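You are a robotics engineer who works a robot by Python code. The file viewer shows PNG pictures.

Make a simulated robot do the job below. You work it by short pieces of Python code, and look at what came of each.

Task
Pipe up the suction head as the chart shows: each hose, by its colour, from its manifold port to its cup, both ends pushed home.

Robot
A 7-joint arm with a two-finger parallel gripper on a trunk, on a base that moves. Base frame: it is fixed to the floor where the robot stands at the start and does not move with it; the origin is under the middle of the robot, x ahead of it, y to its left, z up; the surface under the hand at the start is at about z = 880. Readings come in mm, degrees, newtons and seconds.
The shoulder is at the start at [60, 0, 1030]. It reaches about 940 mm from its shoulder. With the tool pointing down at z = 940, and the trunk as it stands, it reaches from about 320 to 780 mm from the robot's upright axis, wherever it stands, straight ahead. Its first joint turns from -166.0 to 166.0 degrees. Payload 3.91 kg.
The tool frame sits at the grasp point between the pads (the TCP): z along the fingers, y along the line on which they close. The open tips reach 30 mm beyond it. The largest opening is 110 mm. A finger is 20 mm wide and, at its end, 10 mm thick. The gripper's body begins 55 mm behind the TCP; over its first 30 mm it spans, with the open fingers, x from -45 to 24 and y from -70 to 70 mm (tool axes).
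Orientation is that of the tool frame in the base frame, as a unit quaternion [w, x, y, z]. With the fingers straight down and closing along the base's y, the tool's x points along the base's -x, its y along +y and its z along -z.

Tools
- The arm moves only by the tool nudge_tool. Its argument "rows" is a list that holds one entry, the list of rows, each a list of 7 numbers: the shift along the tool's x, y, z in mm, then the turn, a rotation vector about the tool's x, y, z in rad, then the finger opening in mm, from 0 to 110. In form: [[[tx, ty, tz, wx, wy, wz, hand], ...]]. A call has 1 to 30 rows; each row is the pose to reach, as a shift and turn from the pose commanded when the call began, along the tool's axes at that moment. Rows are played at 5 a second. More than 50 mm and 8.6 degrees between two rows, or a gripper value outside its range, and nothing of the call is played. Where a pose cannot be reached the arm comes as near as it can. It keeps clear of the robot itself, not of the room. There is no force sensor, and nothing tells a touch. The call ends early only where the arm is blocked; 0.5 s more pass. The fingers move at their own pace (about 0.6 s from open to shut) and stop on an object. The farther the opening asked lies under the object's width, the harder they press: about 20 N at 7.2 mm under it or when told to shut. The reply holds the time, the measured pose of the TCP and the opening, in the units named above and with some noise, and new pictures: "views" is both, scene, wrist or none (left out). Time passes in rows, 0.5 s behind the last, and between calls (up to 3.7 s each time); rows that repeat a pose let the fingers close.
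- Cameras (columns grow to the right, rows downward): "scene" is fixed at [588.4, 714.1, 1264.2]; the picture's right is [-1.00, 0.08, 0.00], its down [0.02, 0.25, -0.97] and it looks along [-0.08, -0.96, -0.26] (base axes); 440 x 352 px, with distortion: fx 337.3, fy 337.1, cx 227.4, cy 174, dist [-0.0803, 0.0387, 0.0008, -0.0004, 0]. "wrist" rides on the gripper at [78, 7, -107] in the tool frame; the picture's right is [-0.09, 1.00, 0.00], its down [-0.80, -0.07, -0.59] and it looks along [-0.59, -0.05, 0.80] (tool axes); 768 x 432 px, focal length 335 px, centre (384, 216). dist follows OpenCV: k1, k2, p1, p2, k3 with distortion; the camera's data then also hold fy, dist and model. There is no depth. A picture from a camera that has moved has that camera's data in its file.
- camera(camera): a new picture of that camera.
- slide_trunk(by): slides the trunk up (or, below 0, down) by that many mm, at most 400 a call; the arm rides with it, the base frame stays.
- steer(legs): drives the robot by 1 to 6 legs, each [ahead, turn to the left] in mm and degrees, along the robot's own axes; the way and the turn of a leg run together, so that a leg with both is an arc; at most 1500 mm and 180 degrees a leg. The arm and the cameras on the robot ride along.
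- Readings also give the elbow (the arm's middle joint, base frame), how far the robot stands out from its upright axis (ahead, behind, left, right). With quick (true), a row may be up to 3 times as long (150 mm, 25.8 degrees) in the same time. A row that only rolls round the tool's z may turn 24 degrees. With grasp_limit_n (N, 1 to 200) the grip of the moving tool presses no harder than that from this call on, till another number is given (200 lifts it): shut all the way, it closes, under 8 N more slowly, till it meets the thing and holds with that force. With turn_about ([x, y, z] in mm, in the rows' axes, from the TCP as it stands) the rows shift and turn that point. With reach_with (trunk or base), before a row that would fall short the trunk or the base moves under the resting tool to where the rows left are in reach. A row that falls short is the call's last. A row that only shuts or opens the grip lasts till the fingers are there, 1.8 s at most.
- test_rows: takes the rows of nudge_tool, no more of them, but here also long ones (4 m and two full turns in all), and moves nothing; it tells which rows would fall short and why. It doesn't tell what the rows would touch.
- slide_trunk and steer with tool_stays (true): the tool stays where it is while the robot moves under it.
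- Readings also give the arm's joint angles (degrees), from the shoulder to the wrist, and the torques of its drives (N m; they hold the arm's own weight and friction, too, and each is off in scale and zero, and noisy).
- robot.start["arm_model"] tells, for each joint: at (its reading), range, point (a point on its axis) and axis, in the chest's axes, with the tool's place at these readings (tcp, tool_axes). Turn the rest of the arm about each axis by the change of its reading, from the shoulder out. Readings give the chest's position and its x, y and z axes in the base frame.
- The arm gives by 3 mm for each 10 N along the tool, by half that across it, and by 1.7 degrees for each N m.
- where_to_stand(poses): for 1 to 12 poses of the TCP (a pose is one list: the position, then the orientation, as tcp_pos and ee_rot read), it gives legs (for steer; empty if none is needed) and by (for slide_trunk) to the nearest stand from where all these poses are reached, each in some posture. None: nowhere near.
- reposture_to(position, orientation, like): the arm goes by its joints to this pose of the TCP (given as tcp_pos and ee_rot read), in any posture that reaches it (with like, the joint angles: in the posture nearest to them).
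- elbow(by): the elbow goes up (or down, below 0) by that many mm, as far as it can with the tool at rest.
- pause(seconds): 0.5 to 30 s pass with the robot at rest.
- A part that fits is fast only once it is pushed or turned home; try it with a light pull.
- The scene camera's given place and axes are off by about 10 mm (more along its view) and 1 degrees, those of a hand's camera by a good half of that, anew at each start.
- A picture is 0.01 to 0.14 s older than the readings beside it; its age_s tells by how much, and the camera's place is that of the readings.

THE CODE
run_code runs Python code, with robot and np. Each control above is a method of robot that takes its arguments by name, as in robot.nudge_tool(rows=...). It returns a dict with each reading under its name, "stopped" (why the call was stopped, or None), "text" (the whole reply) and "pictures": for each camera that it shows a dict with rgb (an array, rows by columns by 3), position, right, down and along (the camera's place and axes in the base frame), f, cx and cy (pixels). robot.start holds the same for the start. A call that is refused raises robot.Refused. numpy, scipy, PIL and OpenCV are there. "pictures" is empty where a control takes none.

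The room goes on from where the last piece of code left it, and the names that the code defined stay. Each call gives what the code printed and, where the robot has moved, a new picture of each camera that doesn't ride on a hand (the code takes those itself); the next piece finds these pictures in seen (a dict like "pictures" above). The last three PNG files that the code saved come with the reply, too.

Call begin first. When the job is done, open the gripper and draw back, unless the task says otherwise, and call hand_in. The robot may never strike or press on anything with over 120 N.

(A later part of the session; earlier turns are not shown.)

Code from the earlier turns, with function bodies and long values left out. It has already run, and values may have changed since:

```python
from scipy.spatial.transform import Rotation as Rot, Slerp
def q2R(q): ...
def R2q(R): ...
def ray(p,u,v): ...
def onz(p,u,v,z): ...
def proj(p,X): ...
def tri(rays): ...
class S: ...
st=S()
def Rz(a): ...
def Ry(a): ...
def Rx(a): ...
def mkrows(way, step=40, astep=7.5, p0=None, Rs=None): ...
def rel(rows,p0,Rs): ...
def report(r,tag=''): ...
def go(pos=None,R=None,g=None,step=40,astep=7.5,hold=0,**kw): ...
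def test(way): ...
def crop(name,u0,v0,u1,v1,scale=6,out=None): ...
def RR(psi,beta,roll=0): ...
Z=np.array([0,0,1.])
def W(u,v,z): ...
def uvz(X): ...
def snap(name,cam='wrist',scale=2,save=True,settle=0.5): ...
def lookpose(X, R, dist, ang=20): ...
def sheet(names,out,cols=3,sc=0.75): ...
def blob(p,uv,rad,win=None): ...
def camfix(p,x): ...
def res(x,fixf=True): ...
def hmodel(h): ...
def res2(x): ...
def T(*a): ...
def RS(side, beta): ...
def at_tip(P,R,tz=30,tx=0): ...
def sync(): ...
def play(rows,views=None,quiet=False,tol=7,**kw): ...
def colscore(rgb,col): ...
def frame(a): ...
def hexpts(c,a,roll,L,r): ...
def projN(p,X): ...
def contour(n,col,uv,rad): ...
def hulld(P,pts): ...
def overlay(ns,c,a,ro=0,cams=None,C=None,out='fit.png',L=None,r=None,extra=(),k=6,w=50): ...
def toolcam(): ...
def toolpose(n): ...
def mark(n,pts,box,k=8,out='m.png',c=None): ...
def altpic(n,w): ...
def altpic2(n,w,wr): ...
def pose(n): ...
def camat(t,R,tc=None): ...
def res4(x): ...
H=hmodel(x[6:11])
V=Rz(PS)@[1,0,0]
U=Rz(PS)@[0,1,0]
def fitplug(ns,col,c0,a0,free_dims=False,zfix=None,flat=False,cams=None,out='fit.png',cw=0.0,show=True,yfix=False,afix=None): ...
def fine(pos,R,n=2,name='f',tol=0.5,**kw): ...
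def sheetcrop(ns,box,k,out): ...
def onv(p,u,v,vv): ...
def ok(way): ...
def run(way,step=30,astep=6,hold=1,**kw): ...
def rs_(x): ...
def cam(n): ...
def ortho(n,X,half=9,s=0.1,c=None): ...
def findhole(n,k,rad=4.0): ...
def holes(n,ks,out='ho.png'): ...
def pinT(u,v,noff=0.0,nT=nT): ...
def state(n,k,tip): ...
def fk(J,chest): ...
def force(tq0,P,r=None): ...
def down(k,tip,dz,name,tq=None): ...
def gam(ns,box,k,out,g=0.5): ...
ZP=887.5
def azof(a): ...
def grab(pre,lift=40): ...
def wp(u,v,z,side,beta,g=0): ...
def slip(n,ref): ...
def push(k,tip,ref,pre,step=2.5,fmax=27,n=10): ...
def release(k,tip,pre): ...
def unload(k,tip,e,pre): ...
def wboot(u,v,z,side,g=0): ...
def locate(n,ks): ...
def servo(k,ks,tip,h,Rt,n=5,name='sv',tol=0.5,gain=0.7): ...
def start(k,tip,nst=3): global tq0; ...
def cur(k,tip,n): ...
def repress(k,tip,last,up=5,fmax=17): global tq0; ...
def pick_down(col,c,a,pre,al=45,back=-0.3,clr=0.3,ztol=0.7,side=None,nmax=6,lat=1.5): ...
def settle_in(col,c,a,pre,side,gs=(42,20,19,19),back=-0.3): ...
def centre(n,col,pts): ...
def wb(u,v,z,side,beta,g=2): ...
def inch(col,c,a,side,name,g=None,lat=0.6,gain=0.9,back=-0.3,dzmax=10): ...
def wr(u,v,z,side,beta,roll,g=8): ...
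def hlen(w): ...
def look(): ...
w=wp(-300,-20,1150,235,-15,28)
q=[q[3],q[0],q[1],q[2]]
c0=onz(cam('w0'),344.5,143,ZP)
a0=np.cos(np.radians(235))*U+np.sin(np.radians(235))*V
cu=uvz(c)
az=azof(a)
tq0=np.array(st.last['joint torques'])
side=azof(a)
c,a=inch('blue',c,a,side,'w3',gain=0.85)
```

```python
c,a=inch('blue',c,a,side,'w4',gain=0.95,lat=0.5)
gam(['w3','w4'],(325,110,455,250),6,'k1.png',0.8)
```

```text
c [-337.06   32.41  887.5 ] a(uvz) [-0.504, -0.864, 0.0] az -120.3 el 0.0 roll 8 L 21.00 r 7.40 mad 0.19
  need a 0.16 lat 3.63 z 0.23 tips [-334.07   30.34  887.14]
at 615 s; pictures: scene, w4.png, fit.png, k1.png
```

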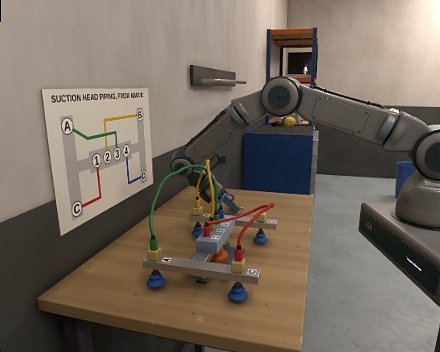

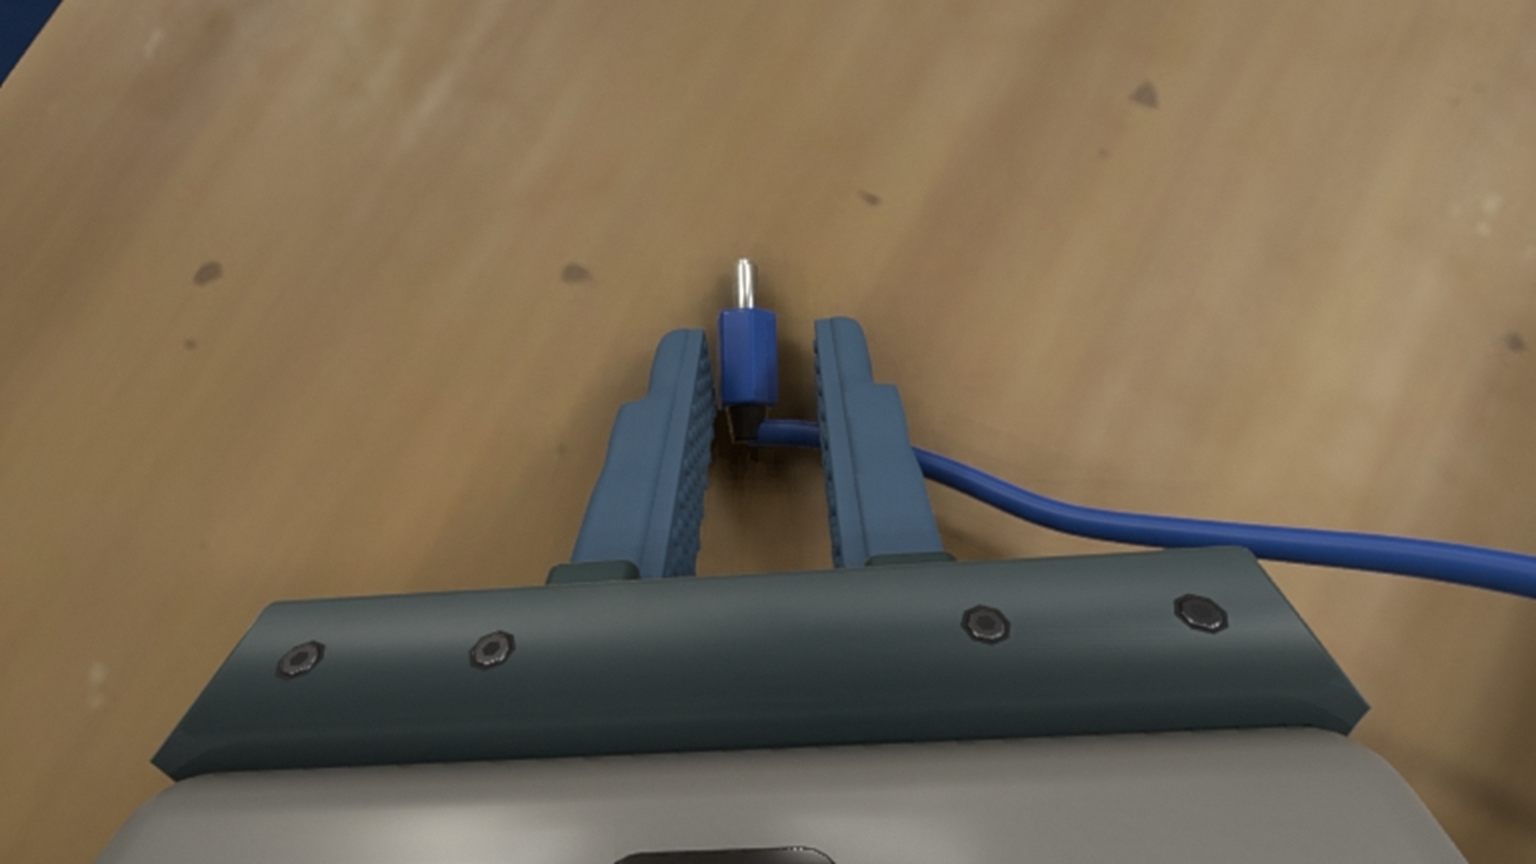

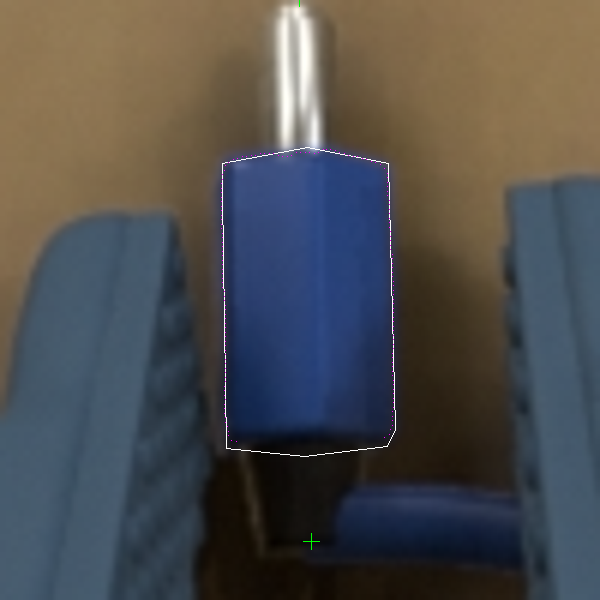

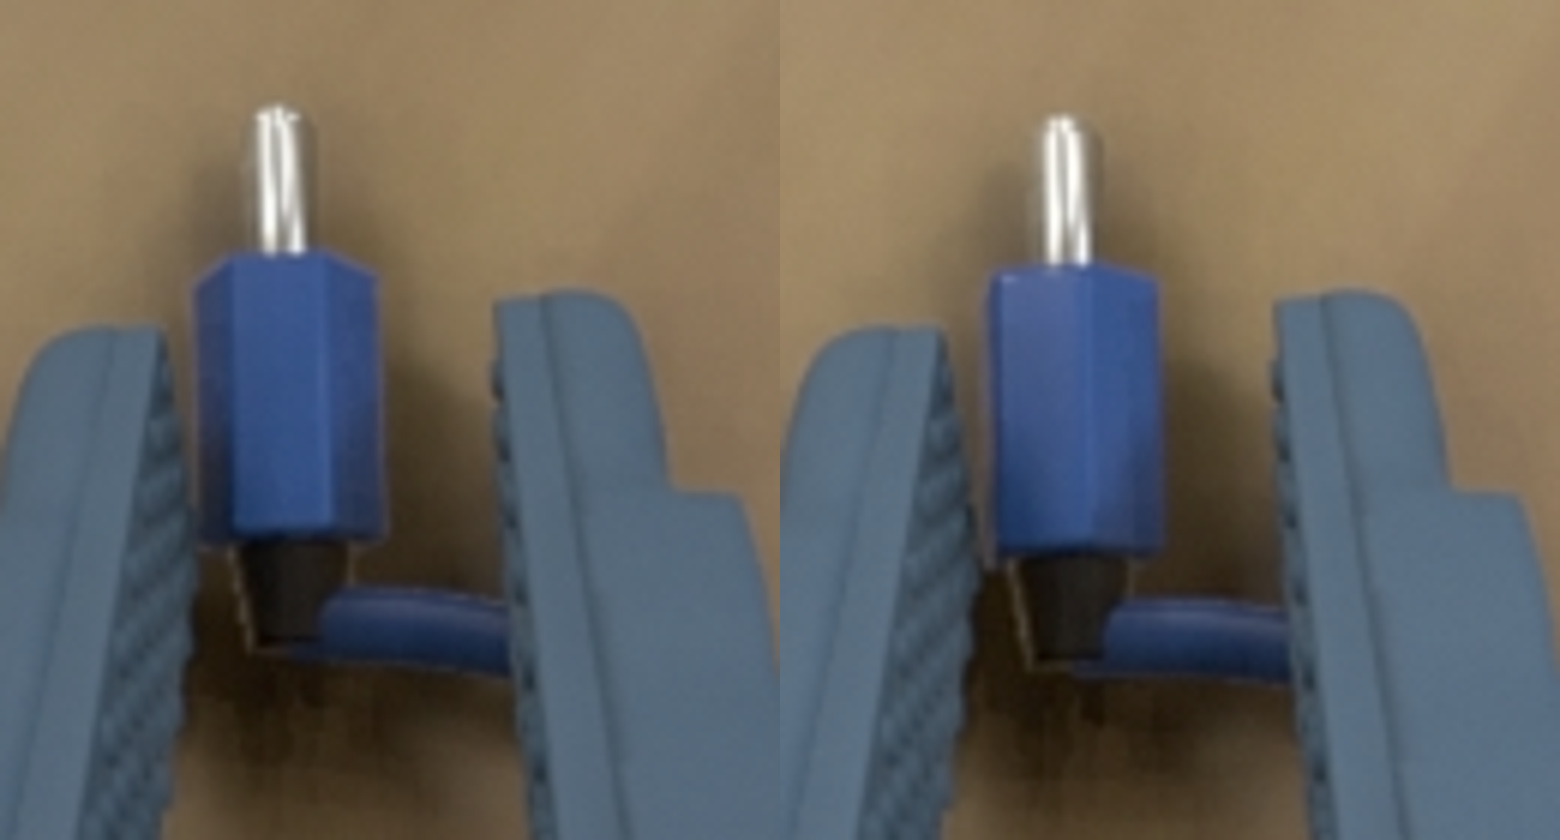

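```python
grab('bg',lift=25)
gam(['w4','bga','bgb'],(335,110,435,250),6,'k1.png',0.8)
```

```text
t 617.2 tcp [511.3, -316.4, 908.9] err [0.09 2.91 0.01] aerr [0.05 0.24 0.01] g 13.7 stop None J [25.8, 66.4, 0.4, 63.1, -26.7, 88.7, -28.9]
noff -0.29823108599384796
 t 618.6 tcp [510.8, -318.8, 934.2] err [-0.41  0.51  0.31] aerr [0.05 0.24 0.01] g 13.7 stop None J [25.7, 63.8, 0.3, 64.3, -26.6, 90.1, -29.7]
at 619 s; pictures: scene, k1.png
```

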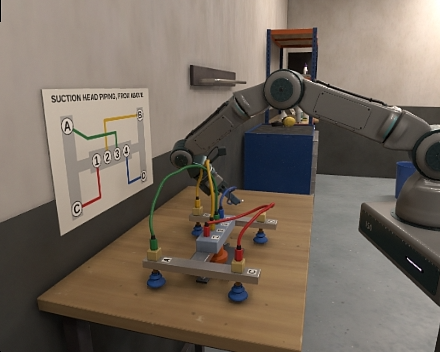

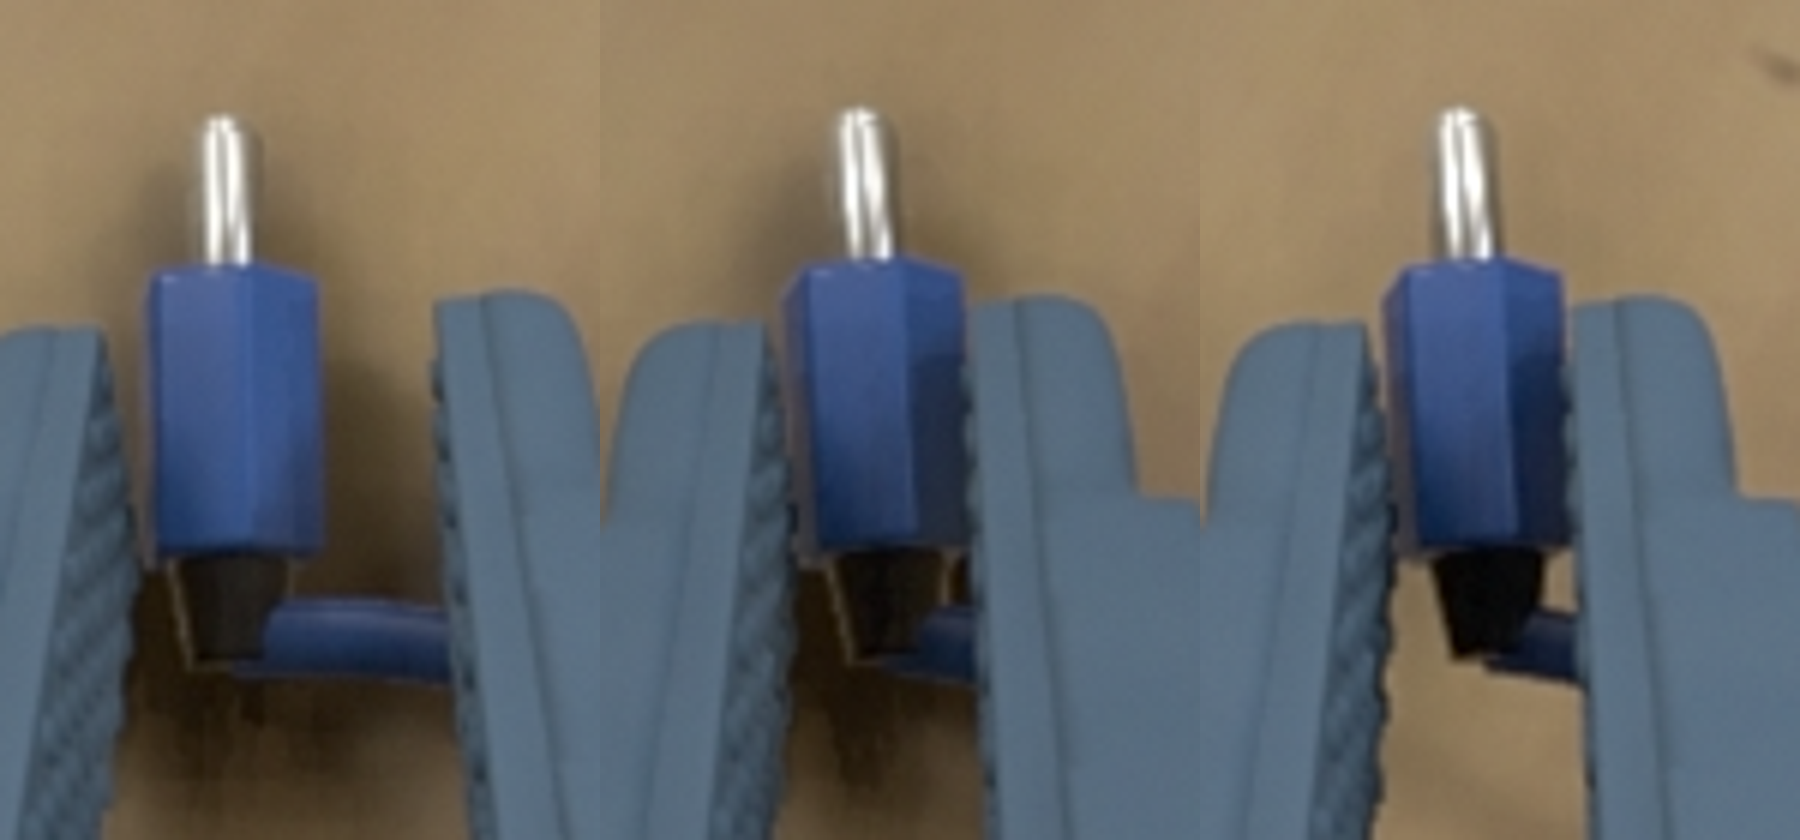

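```python
tip=pinT(378.6,127.5,-0.4); print(tip)
run([wp(-322,5,945,220,-35),wp(-300,-45,975,208,-5),wp(-250,-85,995,208,25)],step=15,astep=4)
snap('w0'); snap('s0',cam='scene'); print(uvz(np.array(st.last['elbow'])))
```

```text
[18.24  0.24 47.68]
 t 623.9 tcp [399.3, -211.2, 1022.8] err [-0.55  1.    0.61] aerr [0.26 0.14 0.19] g 13.7 stop None J [80.6, 24.4, 42.1, 126.9, 16.4, 33.4, -98.1]
[-321.08 -371.02 1466.6 ]
at 625 s; pictures: scene, w0.png, s0.png
```

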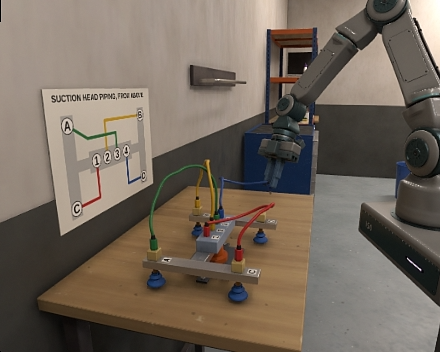

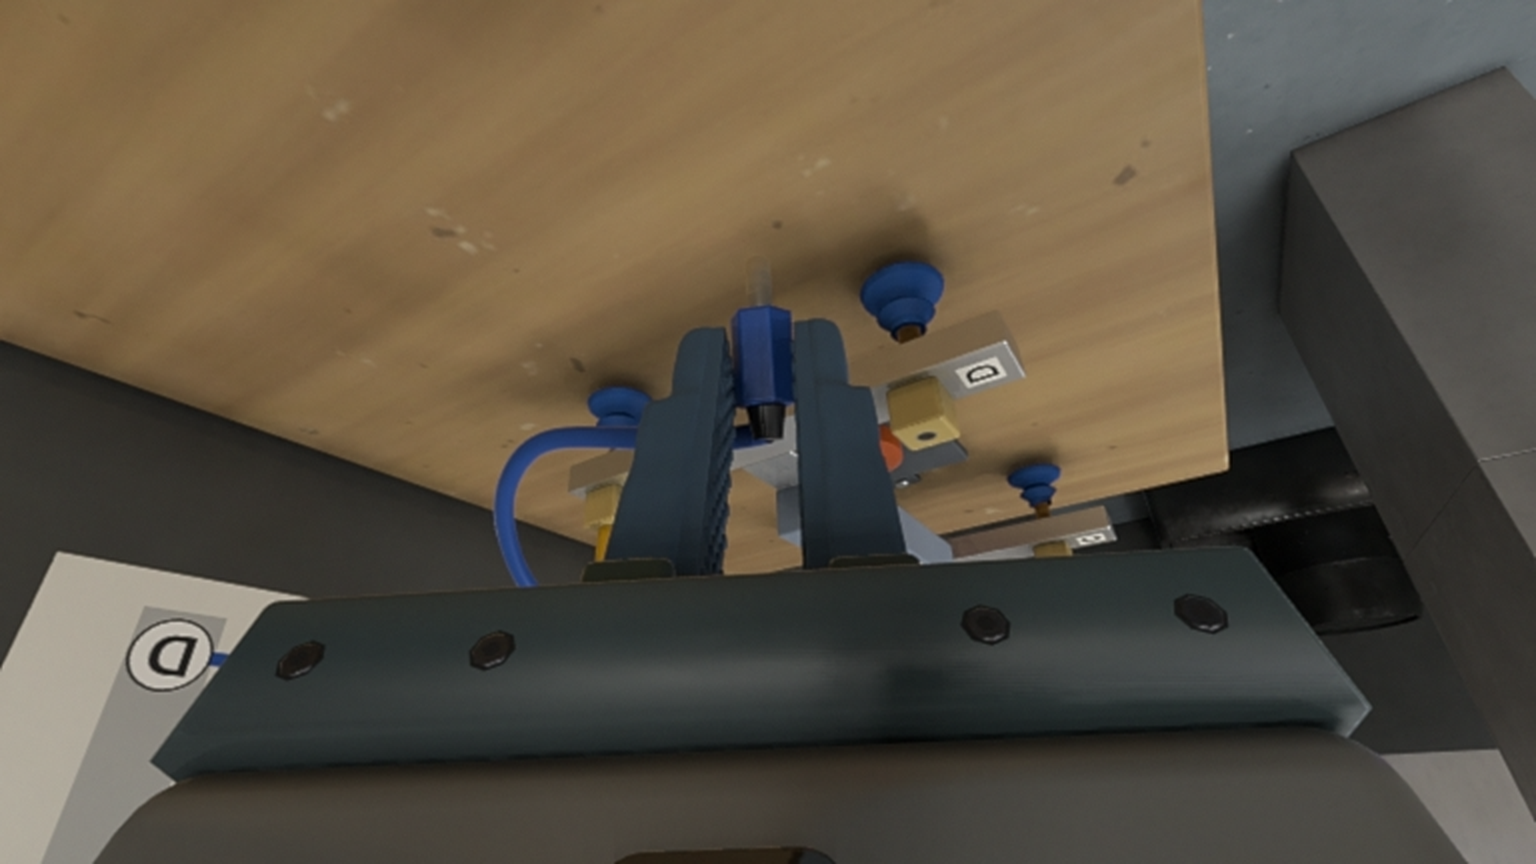

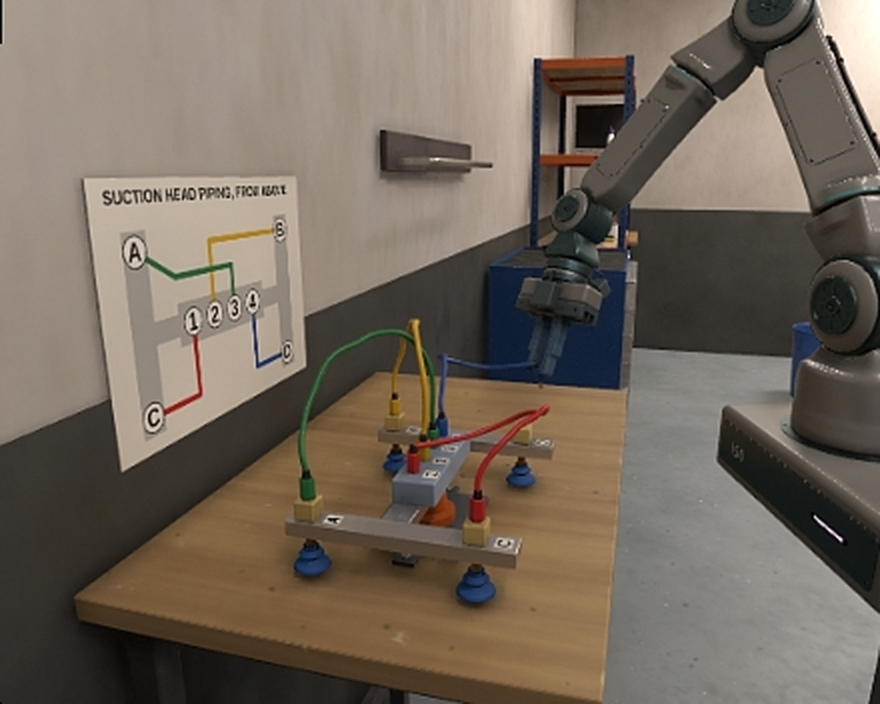

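```python
run([wp(-200,-92,1000,212,42),wp(-160,-92,1005,215,45)],step=12,astep=4)
snap('w0'); snap('s0',cam='scene'); print(uvz(np.array(st.last['elbow'])))
```

```text
t 626.9 tcp [414.7, -127.0, 1024.7] err [-0.07  1.67 -1.51] aerr [ 0.01 -0.1  -0.24] g 13.7 stop None J [99.6, 37.8, 67.8, 140.3, 39.5, 14.2, -114.2]
[-409.26 -407.8  1419.1 ]
at 627 s; pictures: scene, w0.png, s0.png
```

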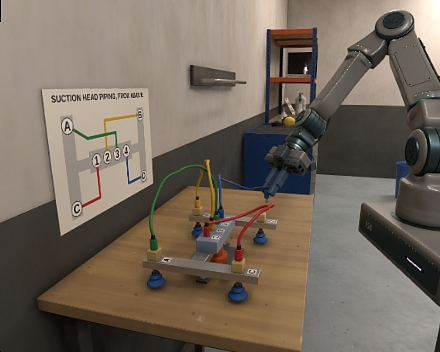

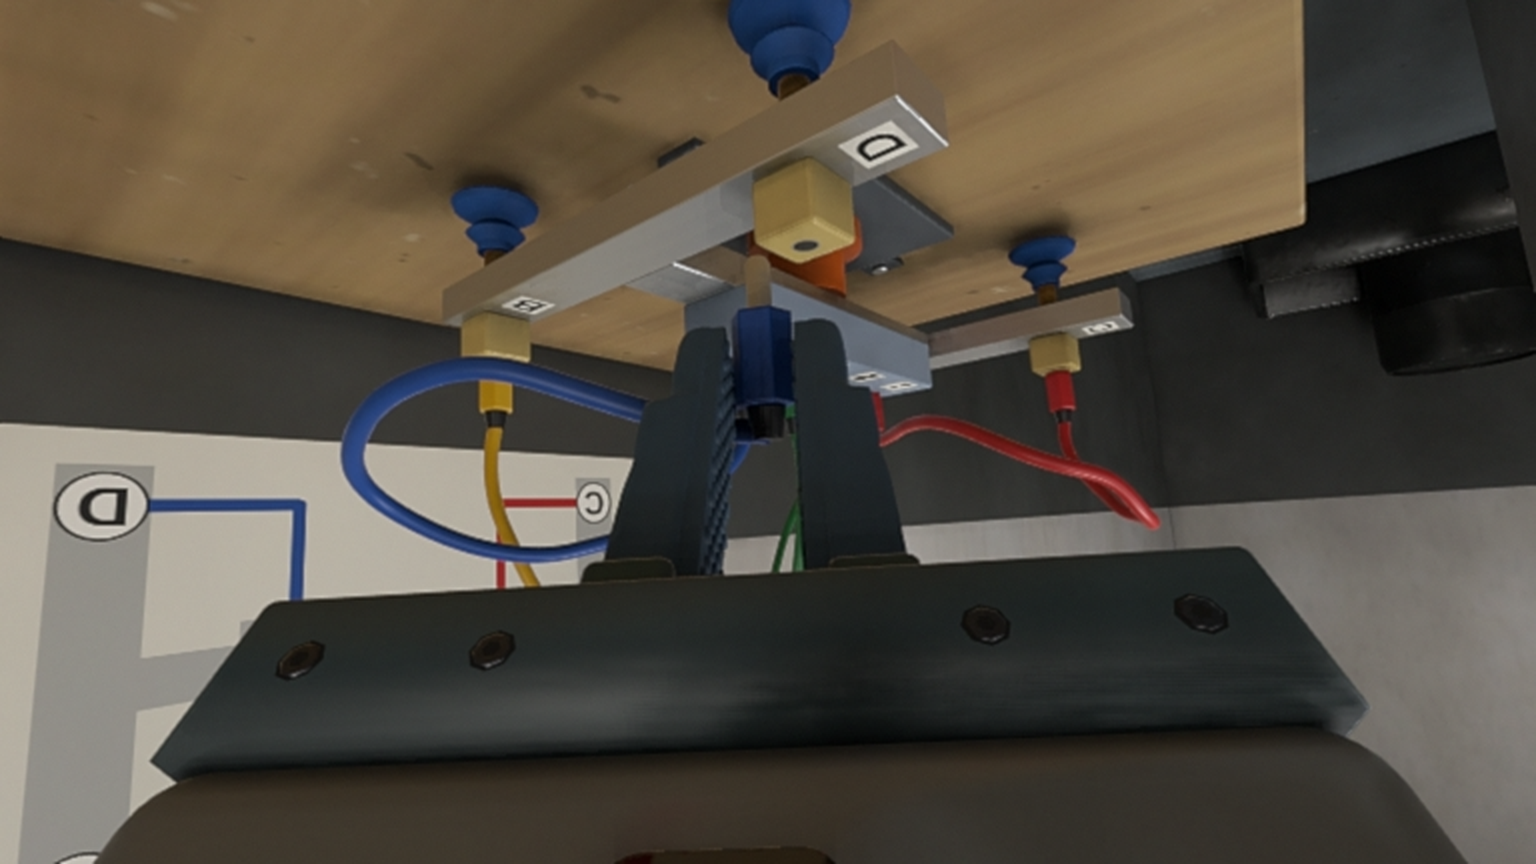

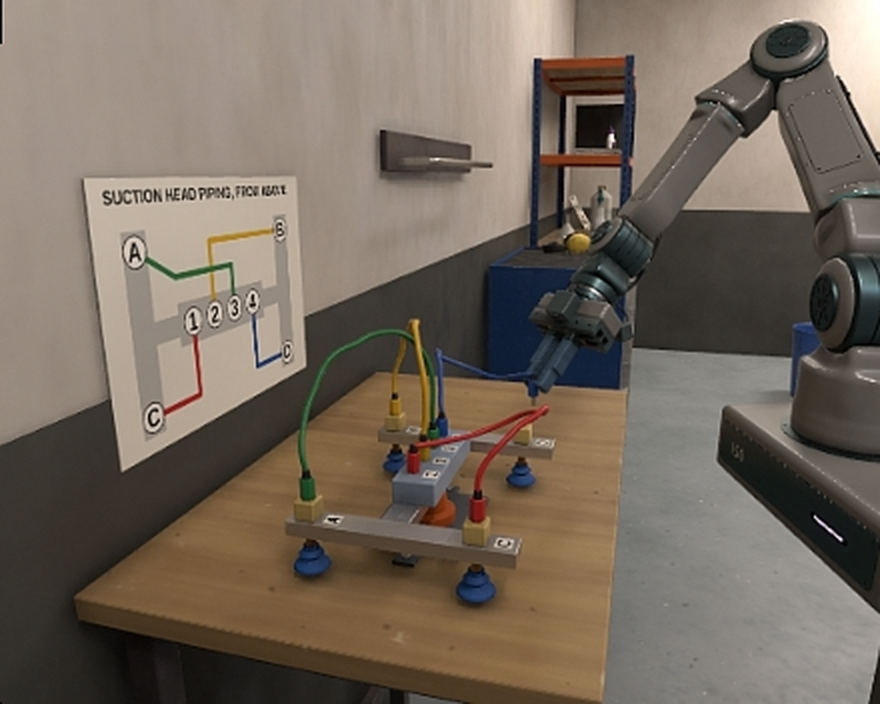

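```python
run([wp(-128,-87,1008,212,45)],step=10,astep=4)
snap('w0',save=False); D_=holes('w0',['D'])
Rt=RS(212,45)
e=servo('D',['D'],tip,9,Rt,n=2)
e=servo('D',['D'],tip,4,Rt,n=5,gain=0.6,tol=0.7)
gam(['w0','sv'],(345,80,415,230),6,'k1.png',0.7)
```

```text
t 628.8 tcp [430.3, -99.5, 1028.2] err [-0.34  1.45 -1.01] aerr [0.01 0.09 0.07] g 13.7 stop None J [94.6, 37.3, 68.4, 139.7, 39.7, 13.6, -112.3]
D score 80 3.3 (np.float64(-0.4), np.float64(0.4)) [372.05  92.46]
  pin-hole u -0.90 v -3.09 z 19.48 n 1 corr [-0.23  0.27 -0.06] ang [ 0.01 -0.13 -0.07]
  pin-hole u 0.06 v -0.94 z 10.11 n 1 corr [-0.35  0.13 -0.42] ang [-0.08 -0.09 -0.09]
  pin-hole u 0.18 v -0.98 z 9.02 n 1 corr [0.15 0.18 0.5 ] ang [-0.09 -0.08 -0.05]
  pin-hole u 0.13 v -0.96 z 8.99 n 1 corr [0.1  0.24 0.48] ang [-0.05 -0.03 -0.01]
  pin-hole u -1.03 v 0.34 z 5.29 n 1 corr [-0.55  0.28 -0.59] ang [-0.03 -0.01  0.03]
  pin-hole u -0.13 v -0.05 z 5.20 n 1 corr [-0.15 -0.26 -0.66] ang [-0.02 -0.06  0.03]
at 633 s; pictures: scene, ho.png, k1.png
```

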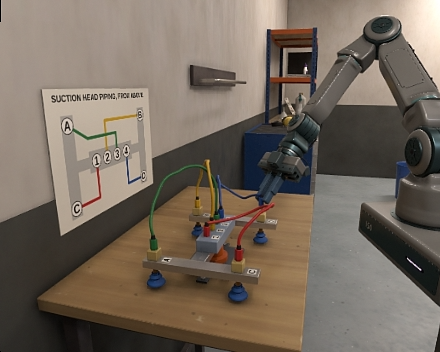

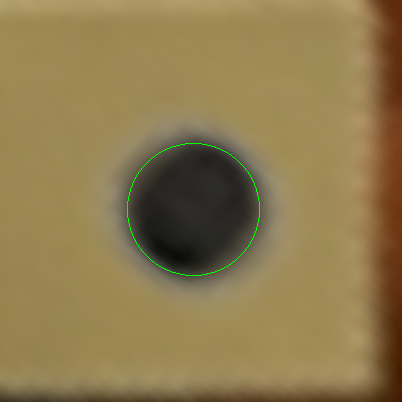

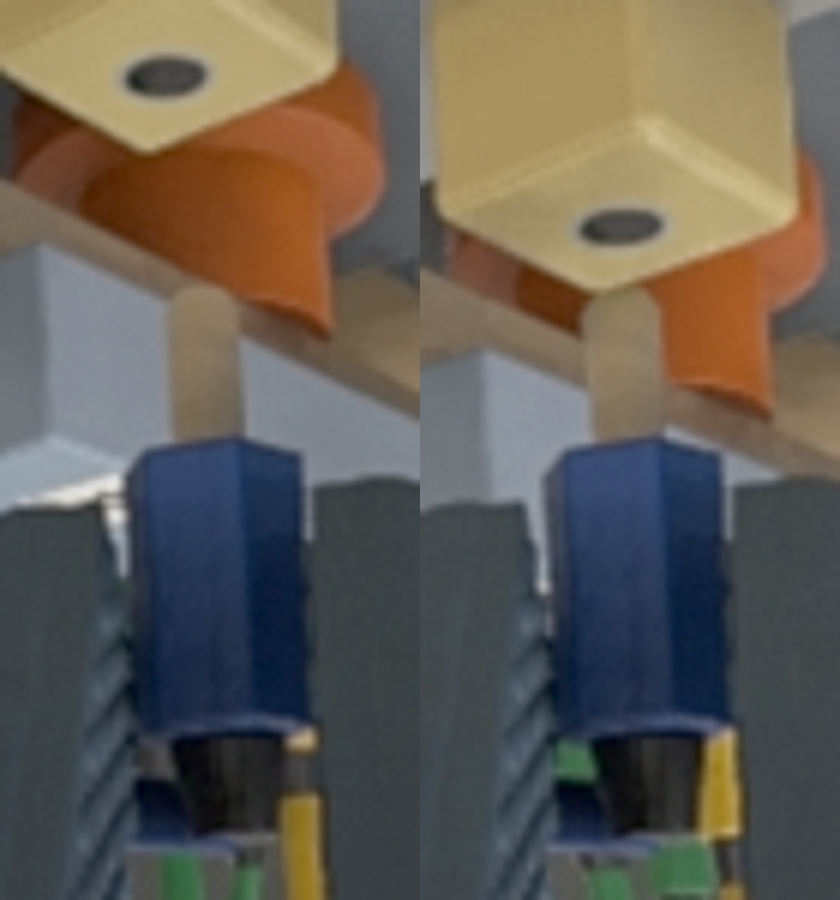

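```python
start('D',tip)
```

```text
d0 pin u -0.43 v 0.92 z 1.79 | cmd u -2.09 v 0.78 z 1.10 g 13.7 F [ 0.19 -0.12  0.  ]
d1 pin u -2.15 v 1.33 z -0.21 | cmd u -2.09 v 0.78 z -1.90 g 13.7 F [-0.69 -0.38  1.12]
d2 pin u -0.15 v -0.43 z -4.17 | cmd u -2.09 v 0.78 z -4.90 g 13.7 F [0.36 0.18 1.38]
at 636 s; pictures: scene, k1.png
```

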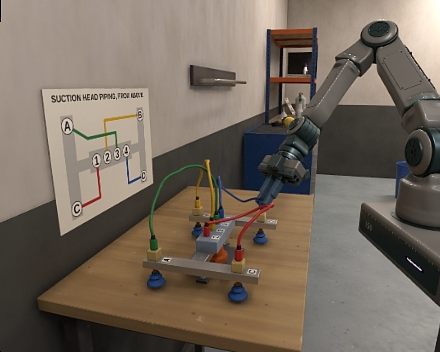

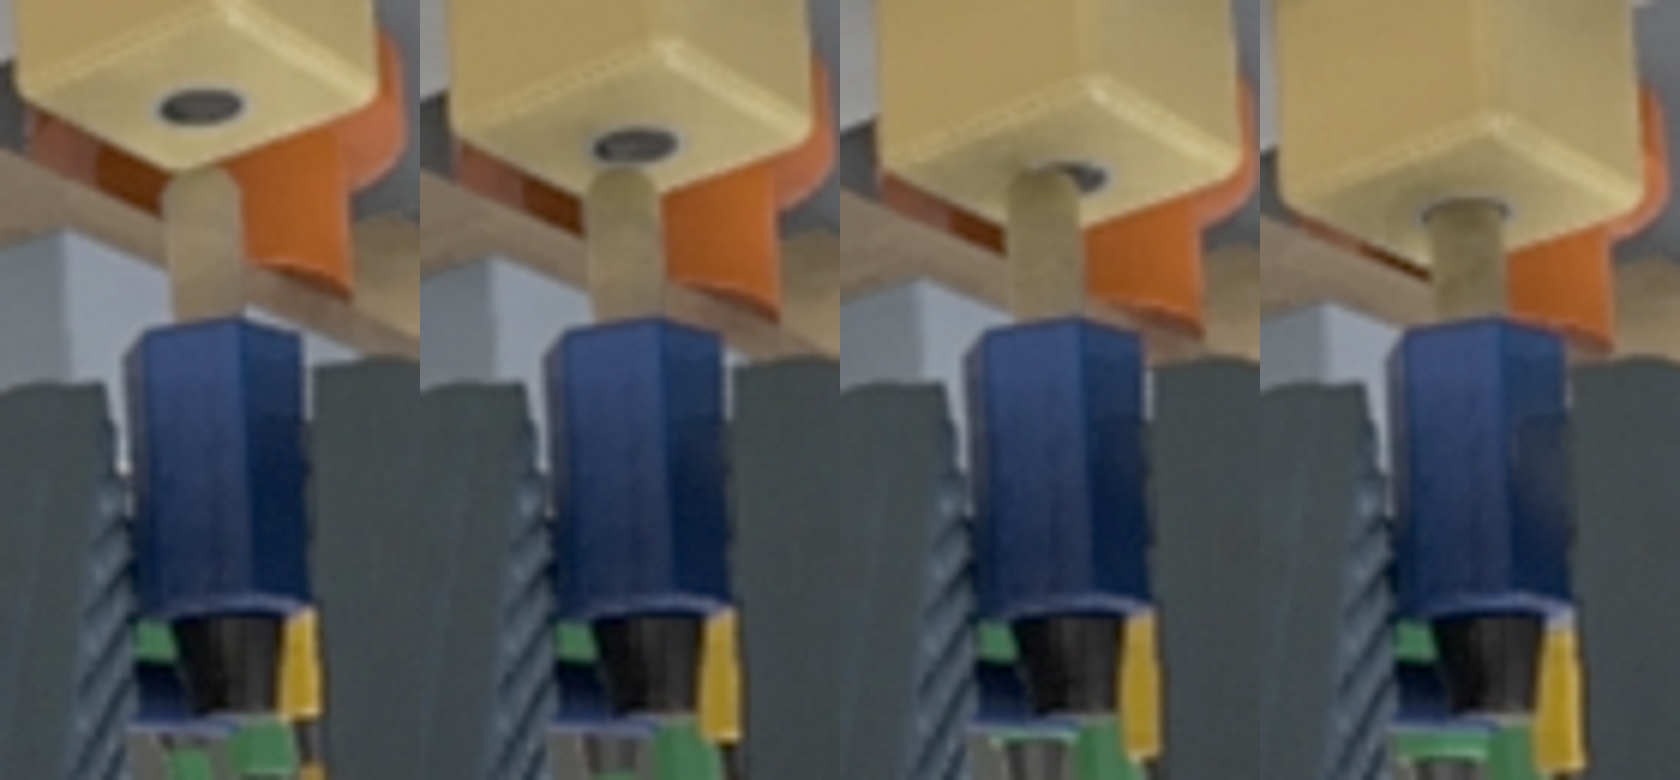

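```python
go(st.pos+1.5*U-0.8*V,quiet=True)
ns=push('D',tip,'d2','e')
gam(ns[-4:],(345,100,415,240),6,'k1.png',0.7)
```

```text
e0 pin u 0.42 v -0.22 z -5.32 | cmd u -0.59 v -0.02 z -7.40 g 13.7 F [-4.57  1.61  3.24]
     slip 0.0 depth 5.3
e1 pin u 0.29 v -0.48 z -7.88 | cmd u -0.59 v -0.02 z -9.90 g 13.7 F [-3.11  3.08  2.4 ]
     slip 0.1 depth 7.8
e2 pin u 0.21 v 0.03 z -10.37 | cmd u -0.59 v -0.02 z -12.40 g 13.7 F [-2.63  2.91  7.68]
     slip 0.1 depth 10.2
e3 pin u 0.93 v -0.01 z -11.02 | cmd u -0.59 v -0.02 z -14.90 g 13.7 F [-2.65  2.87 10.87]
     slip 0.1 depth 10.9
e4 pin u -0.21 v 0.18 z -15.26 | cmd u -0.59 v -0.02 z -17.40 g 13.7 F [-3.9   1.46  9.  ]
     slip 0.1 depth 15.1
e5 pin u 0.40 v 0.34 z -14.47 | cmd u -0.59 v -0.02 z -19.90 g 13.7 F [-4.31  1.01 14.38]
     slip 0.1 depth 14.4
e6 pin u -0.04 v 0.87 z -14.67 | cmd u -0.59 v -0.02 z -22.40 g 13.7 F [-3.84  0.83 20.53]
     slip 0.1 depth 14.5
at 644 s; pictures: scene, k1.png
```

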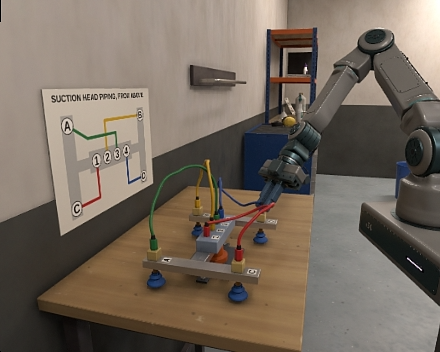

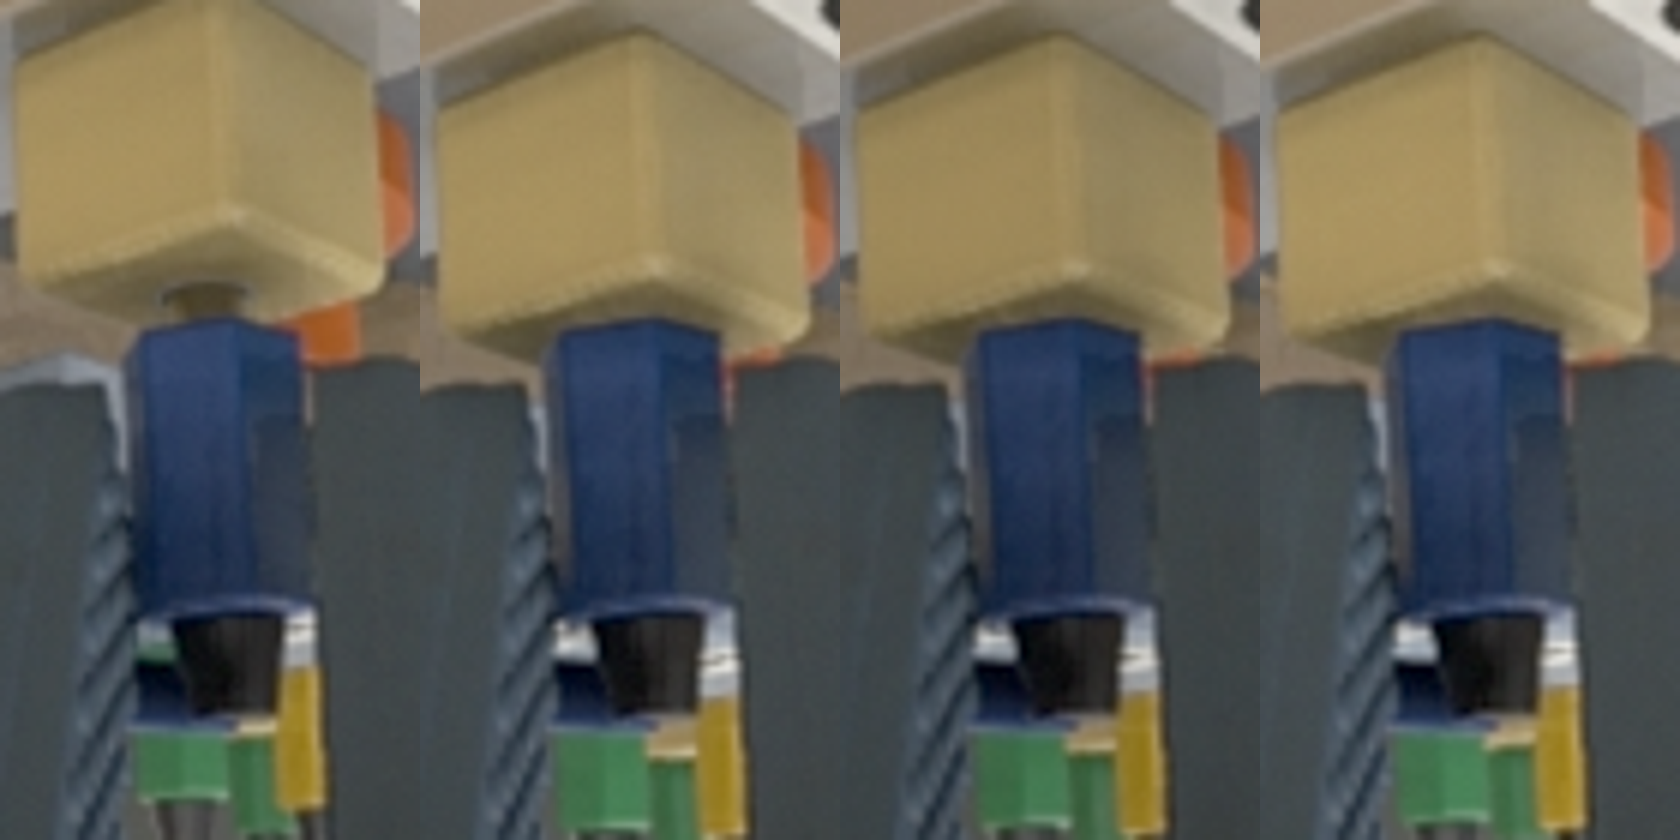

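```python
e=cur('D',tip,ns[-1]); ec=st.pos+st.R@tip-H['D']
down('D',tip,-(e[2]-ec[2])+1.0,'eu'); go(g=24,hold=2,quiet=True)
snap('w0'); snap('s0',cam='scene',save=False); crop('s0',190,130,330,270,7,'k1.png')
```

```text
eu pin u -0.39 v 0.55 z -14.26 | cmd u -0.59 v -0.02 z -15.67 g 13.7 F [-5.45  1.76  1.96]
at 648 s; pictures: scene, w0.png, k1.png
```

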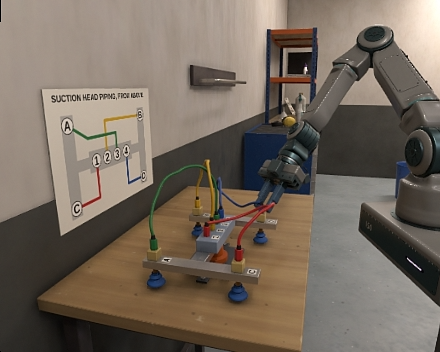

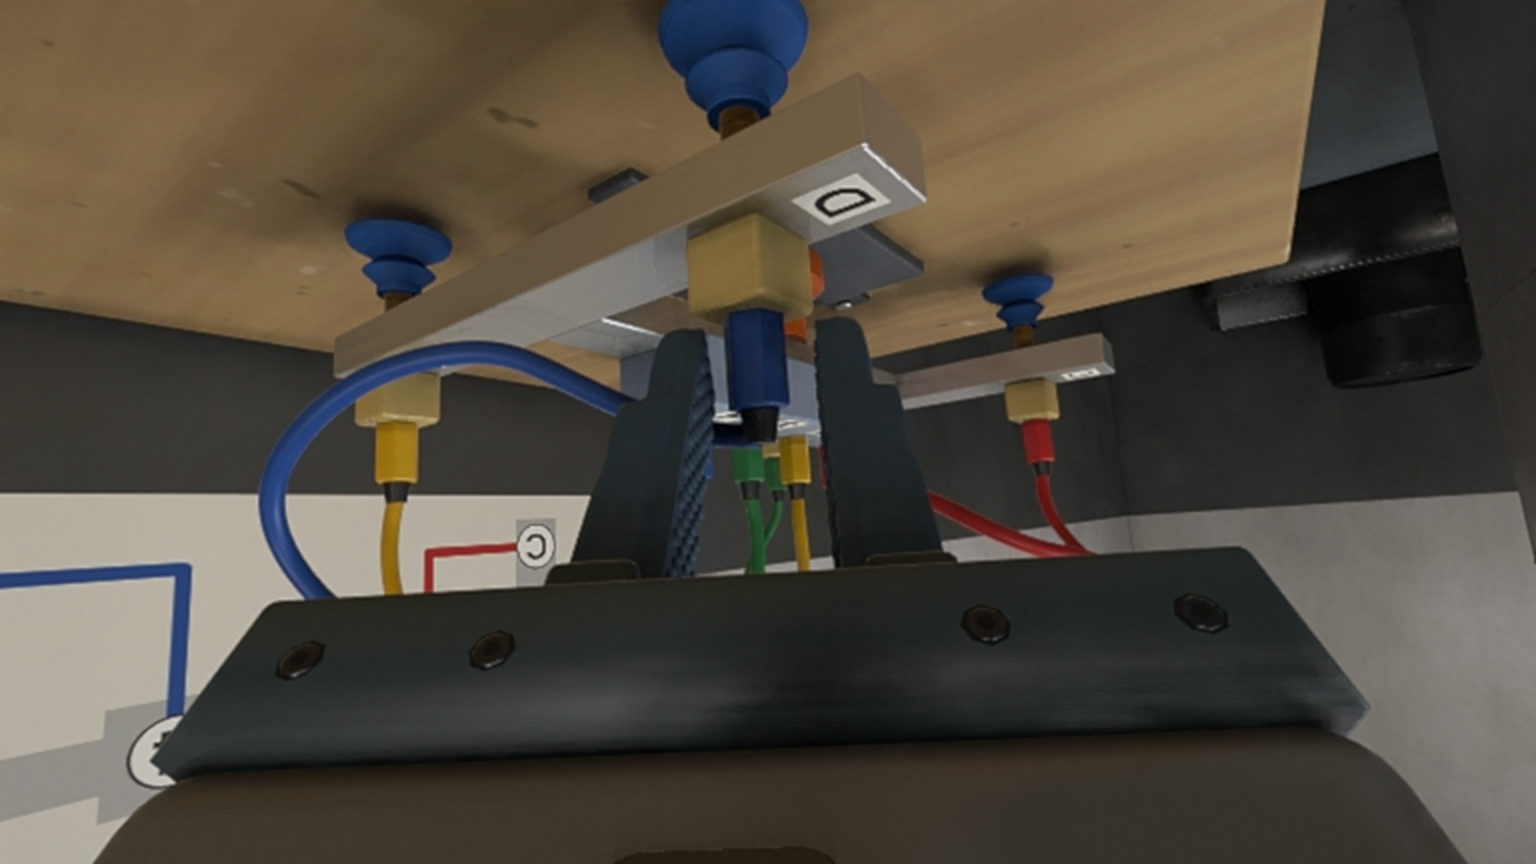

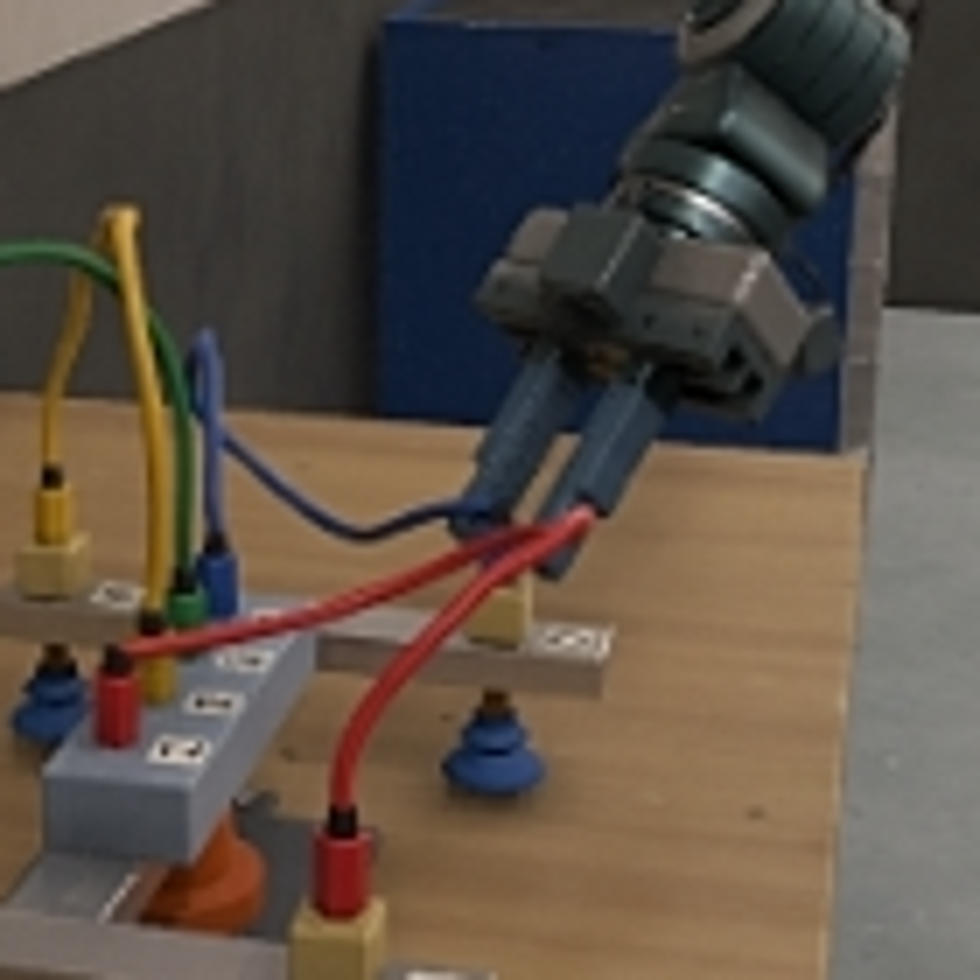

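```python
ax=np.cos(np.radians(212))*U+np.sin(np.radians(212))*V
go(st.pos+ax*22+Z*14,step=6)
print('F',force(tq0,H['D'])[0])
go(st.pos+ax*20+Z*14,step=8)
snap('i1'); snap('s0',cam='scene',save=False); crop('s0',190,130,330,270,7,'k1.png')
```

```text
t 649.1 tcp [416.1, -110.4, 1006.9] err [-0.54  2.67 -0.45] aerr [ 0.22  0.37 -0.35] g 23.8 stop None J [96.0, 41.3, 66.0, 140.8, 36.3, 11.7, -113.7]
F [-1.27 -0.61  2.4 ]
 t 650.3 tcp [399.9, -122.8, 1021.7] err [-1.18  2.83  0.35] aerr [ 0.22  0.37 -0.35] g 23.8 stop None J [100.9, 38.0, 67.6, 141.2, 35.6, 16.4, -113.6]
at 652 s; pictures: scene, i1.png, k1.png
```

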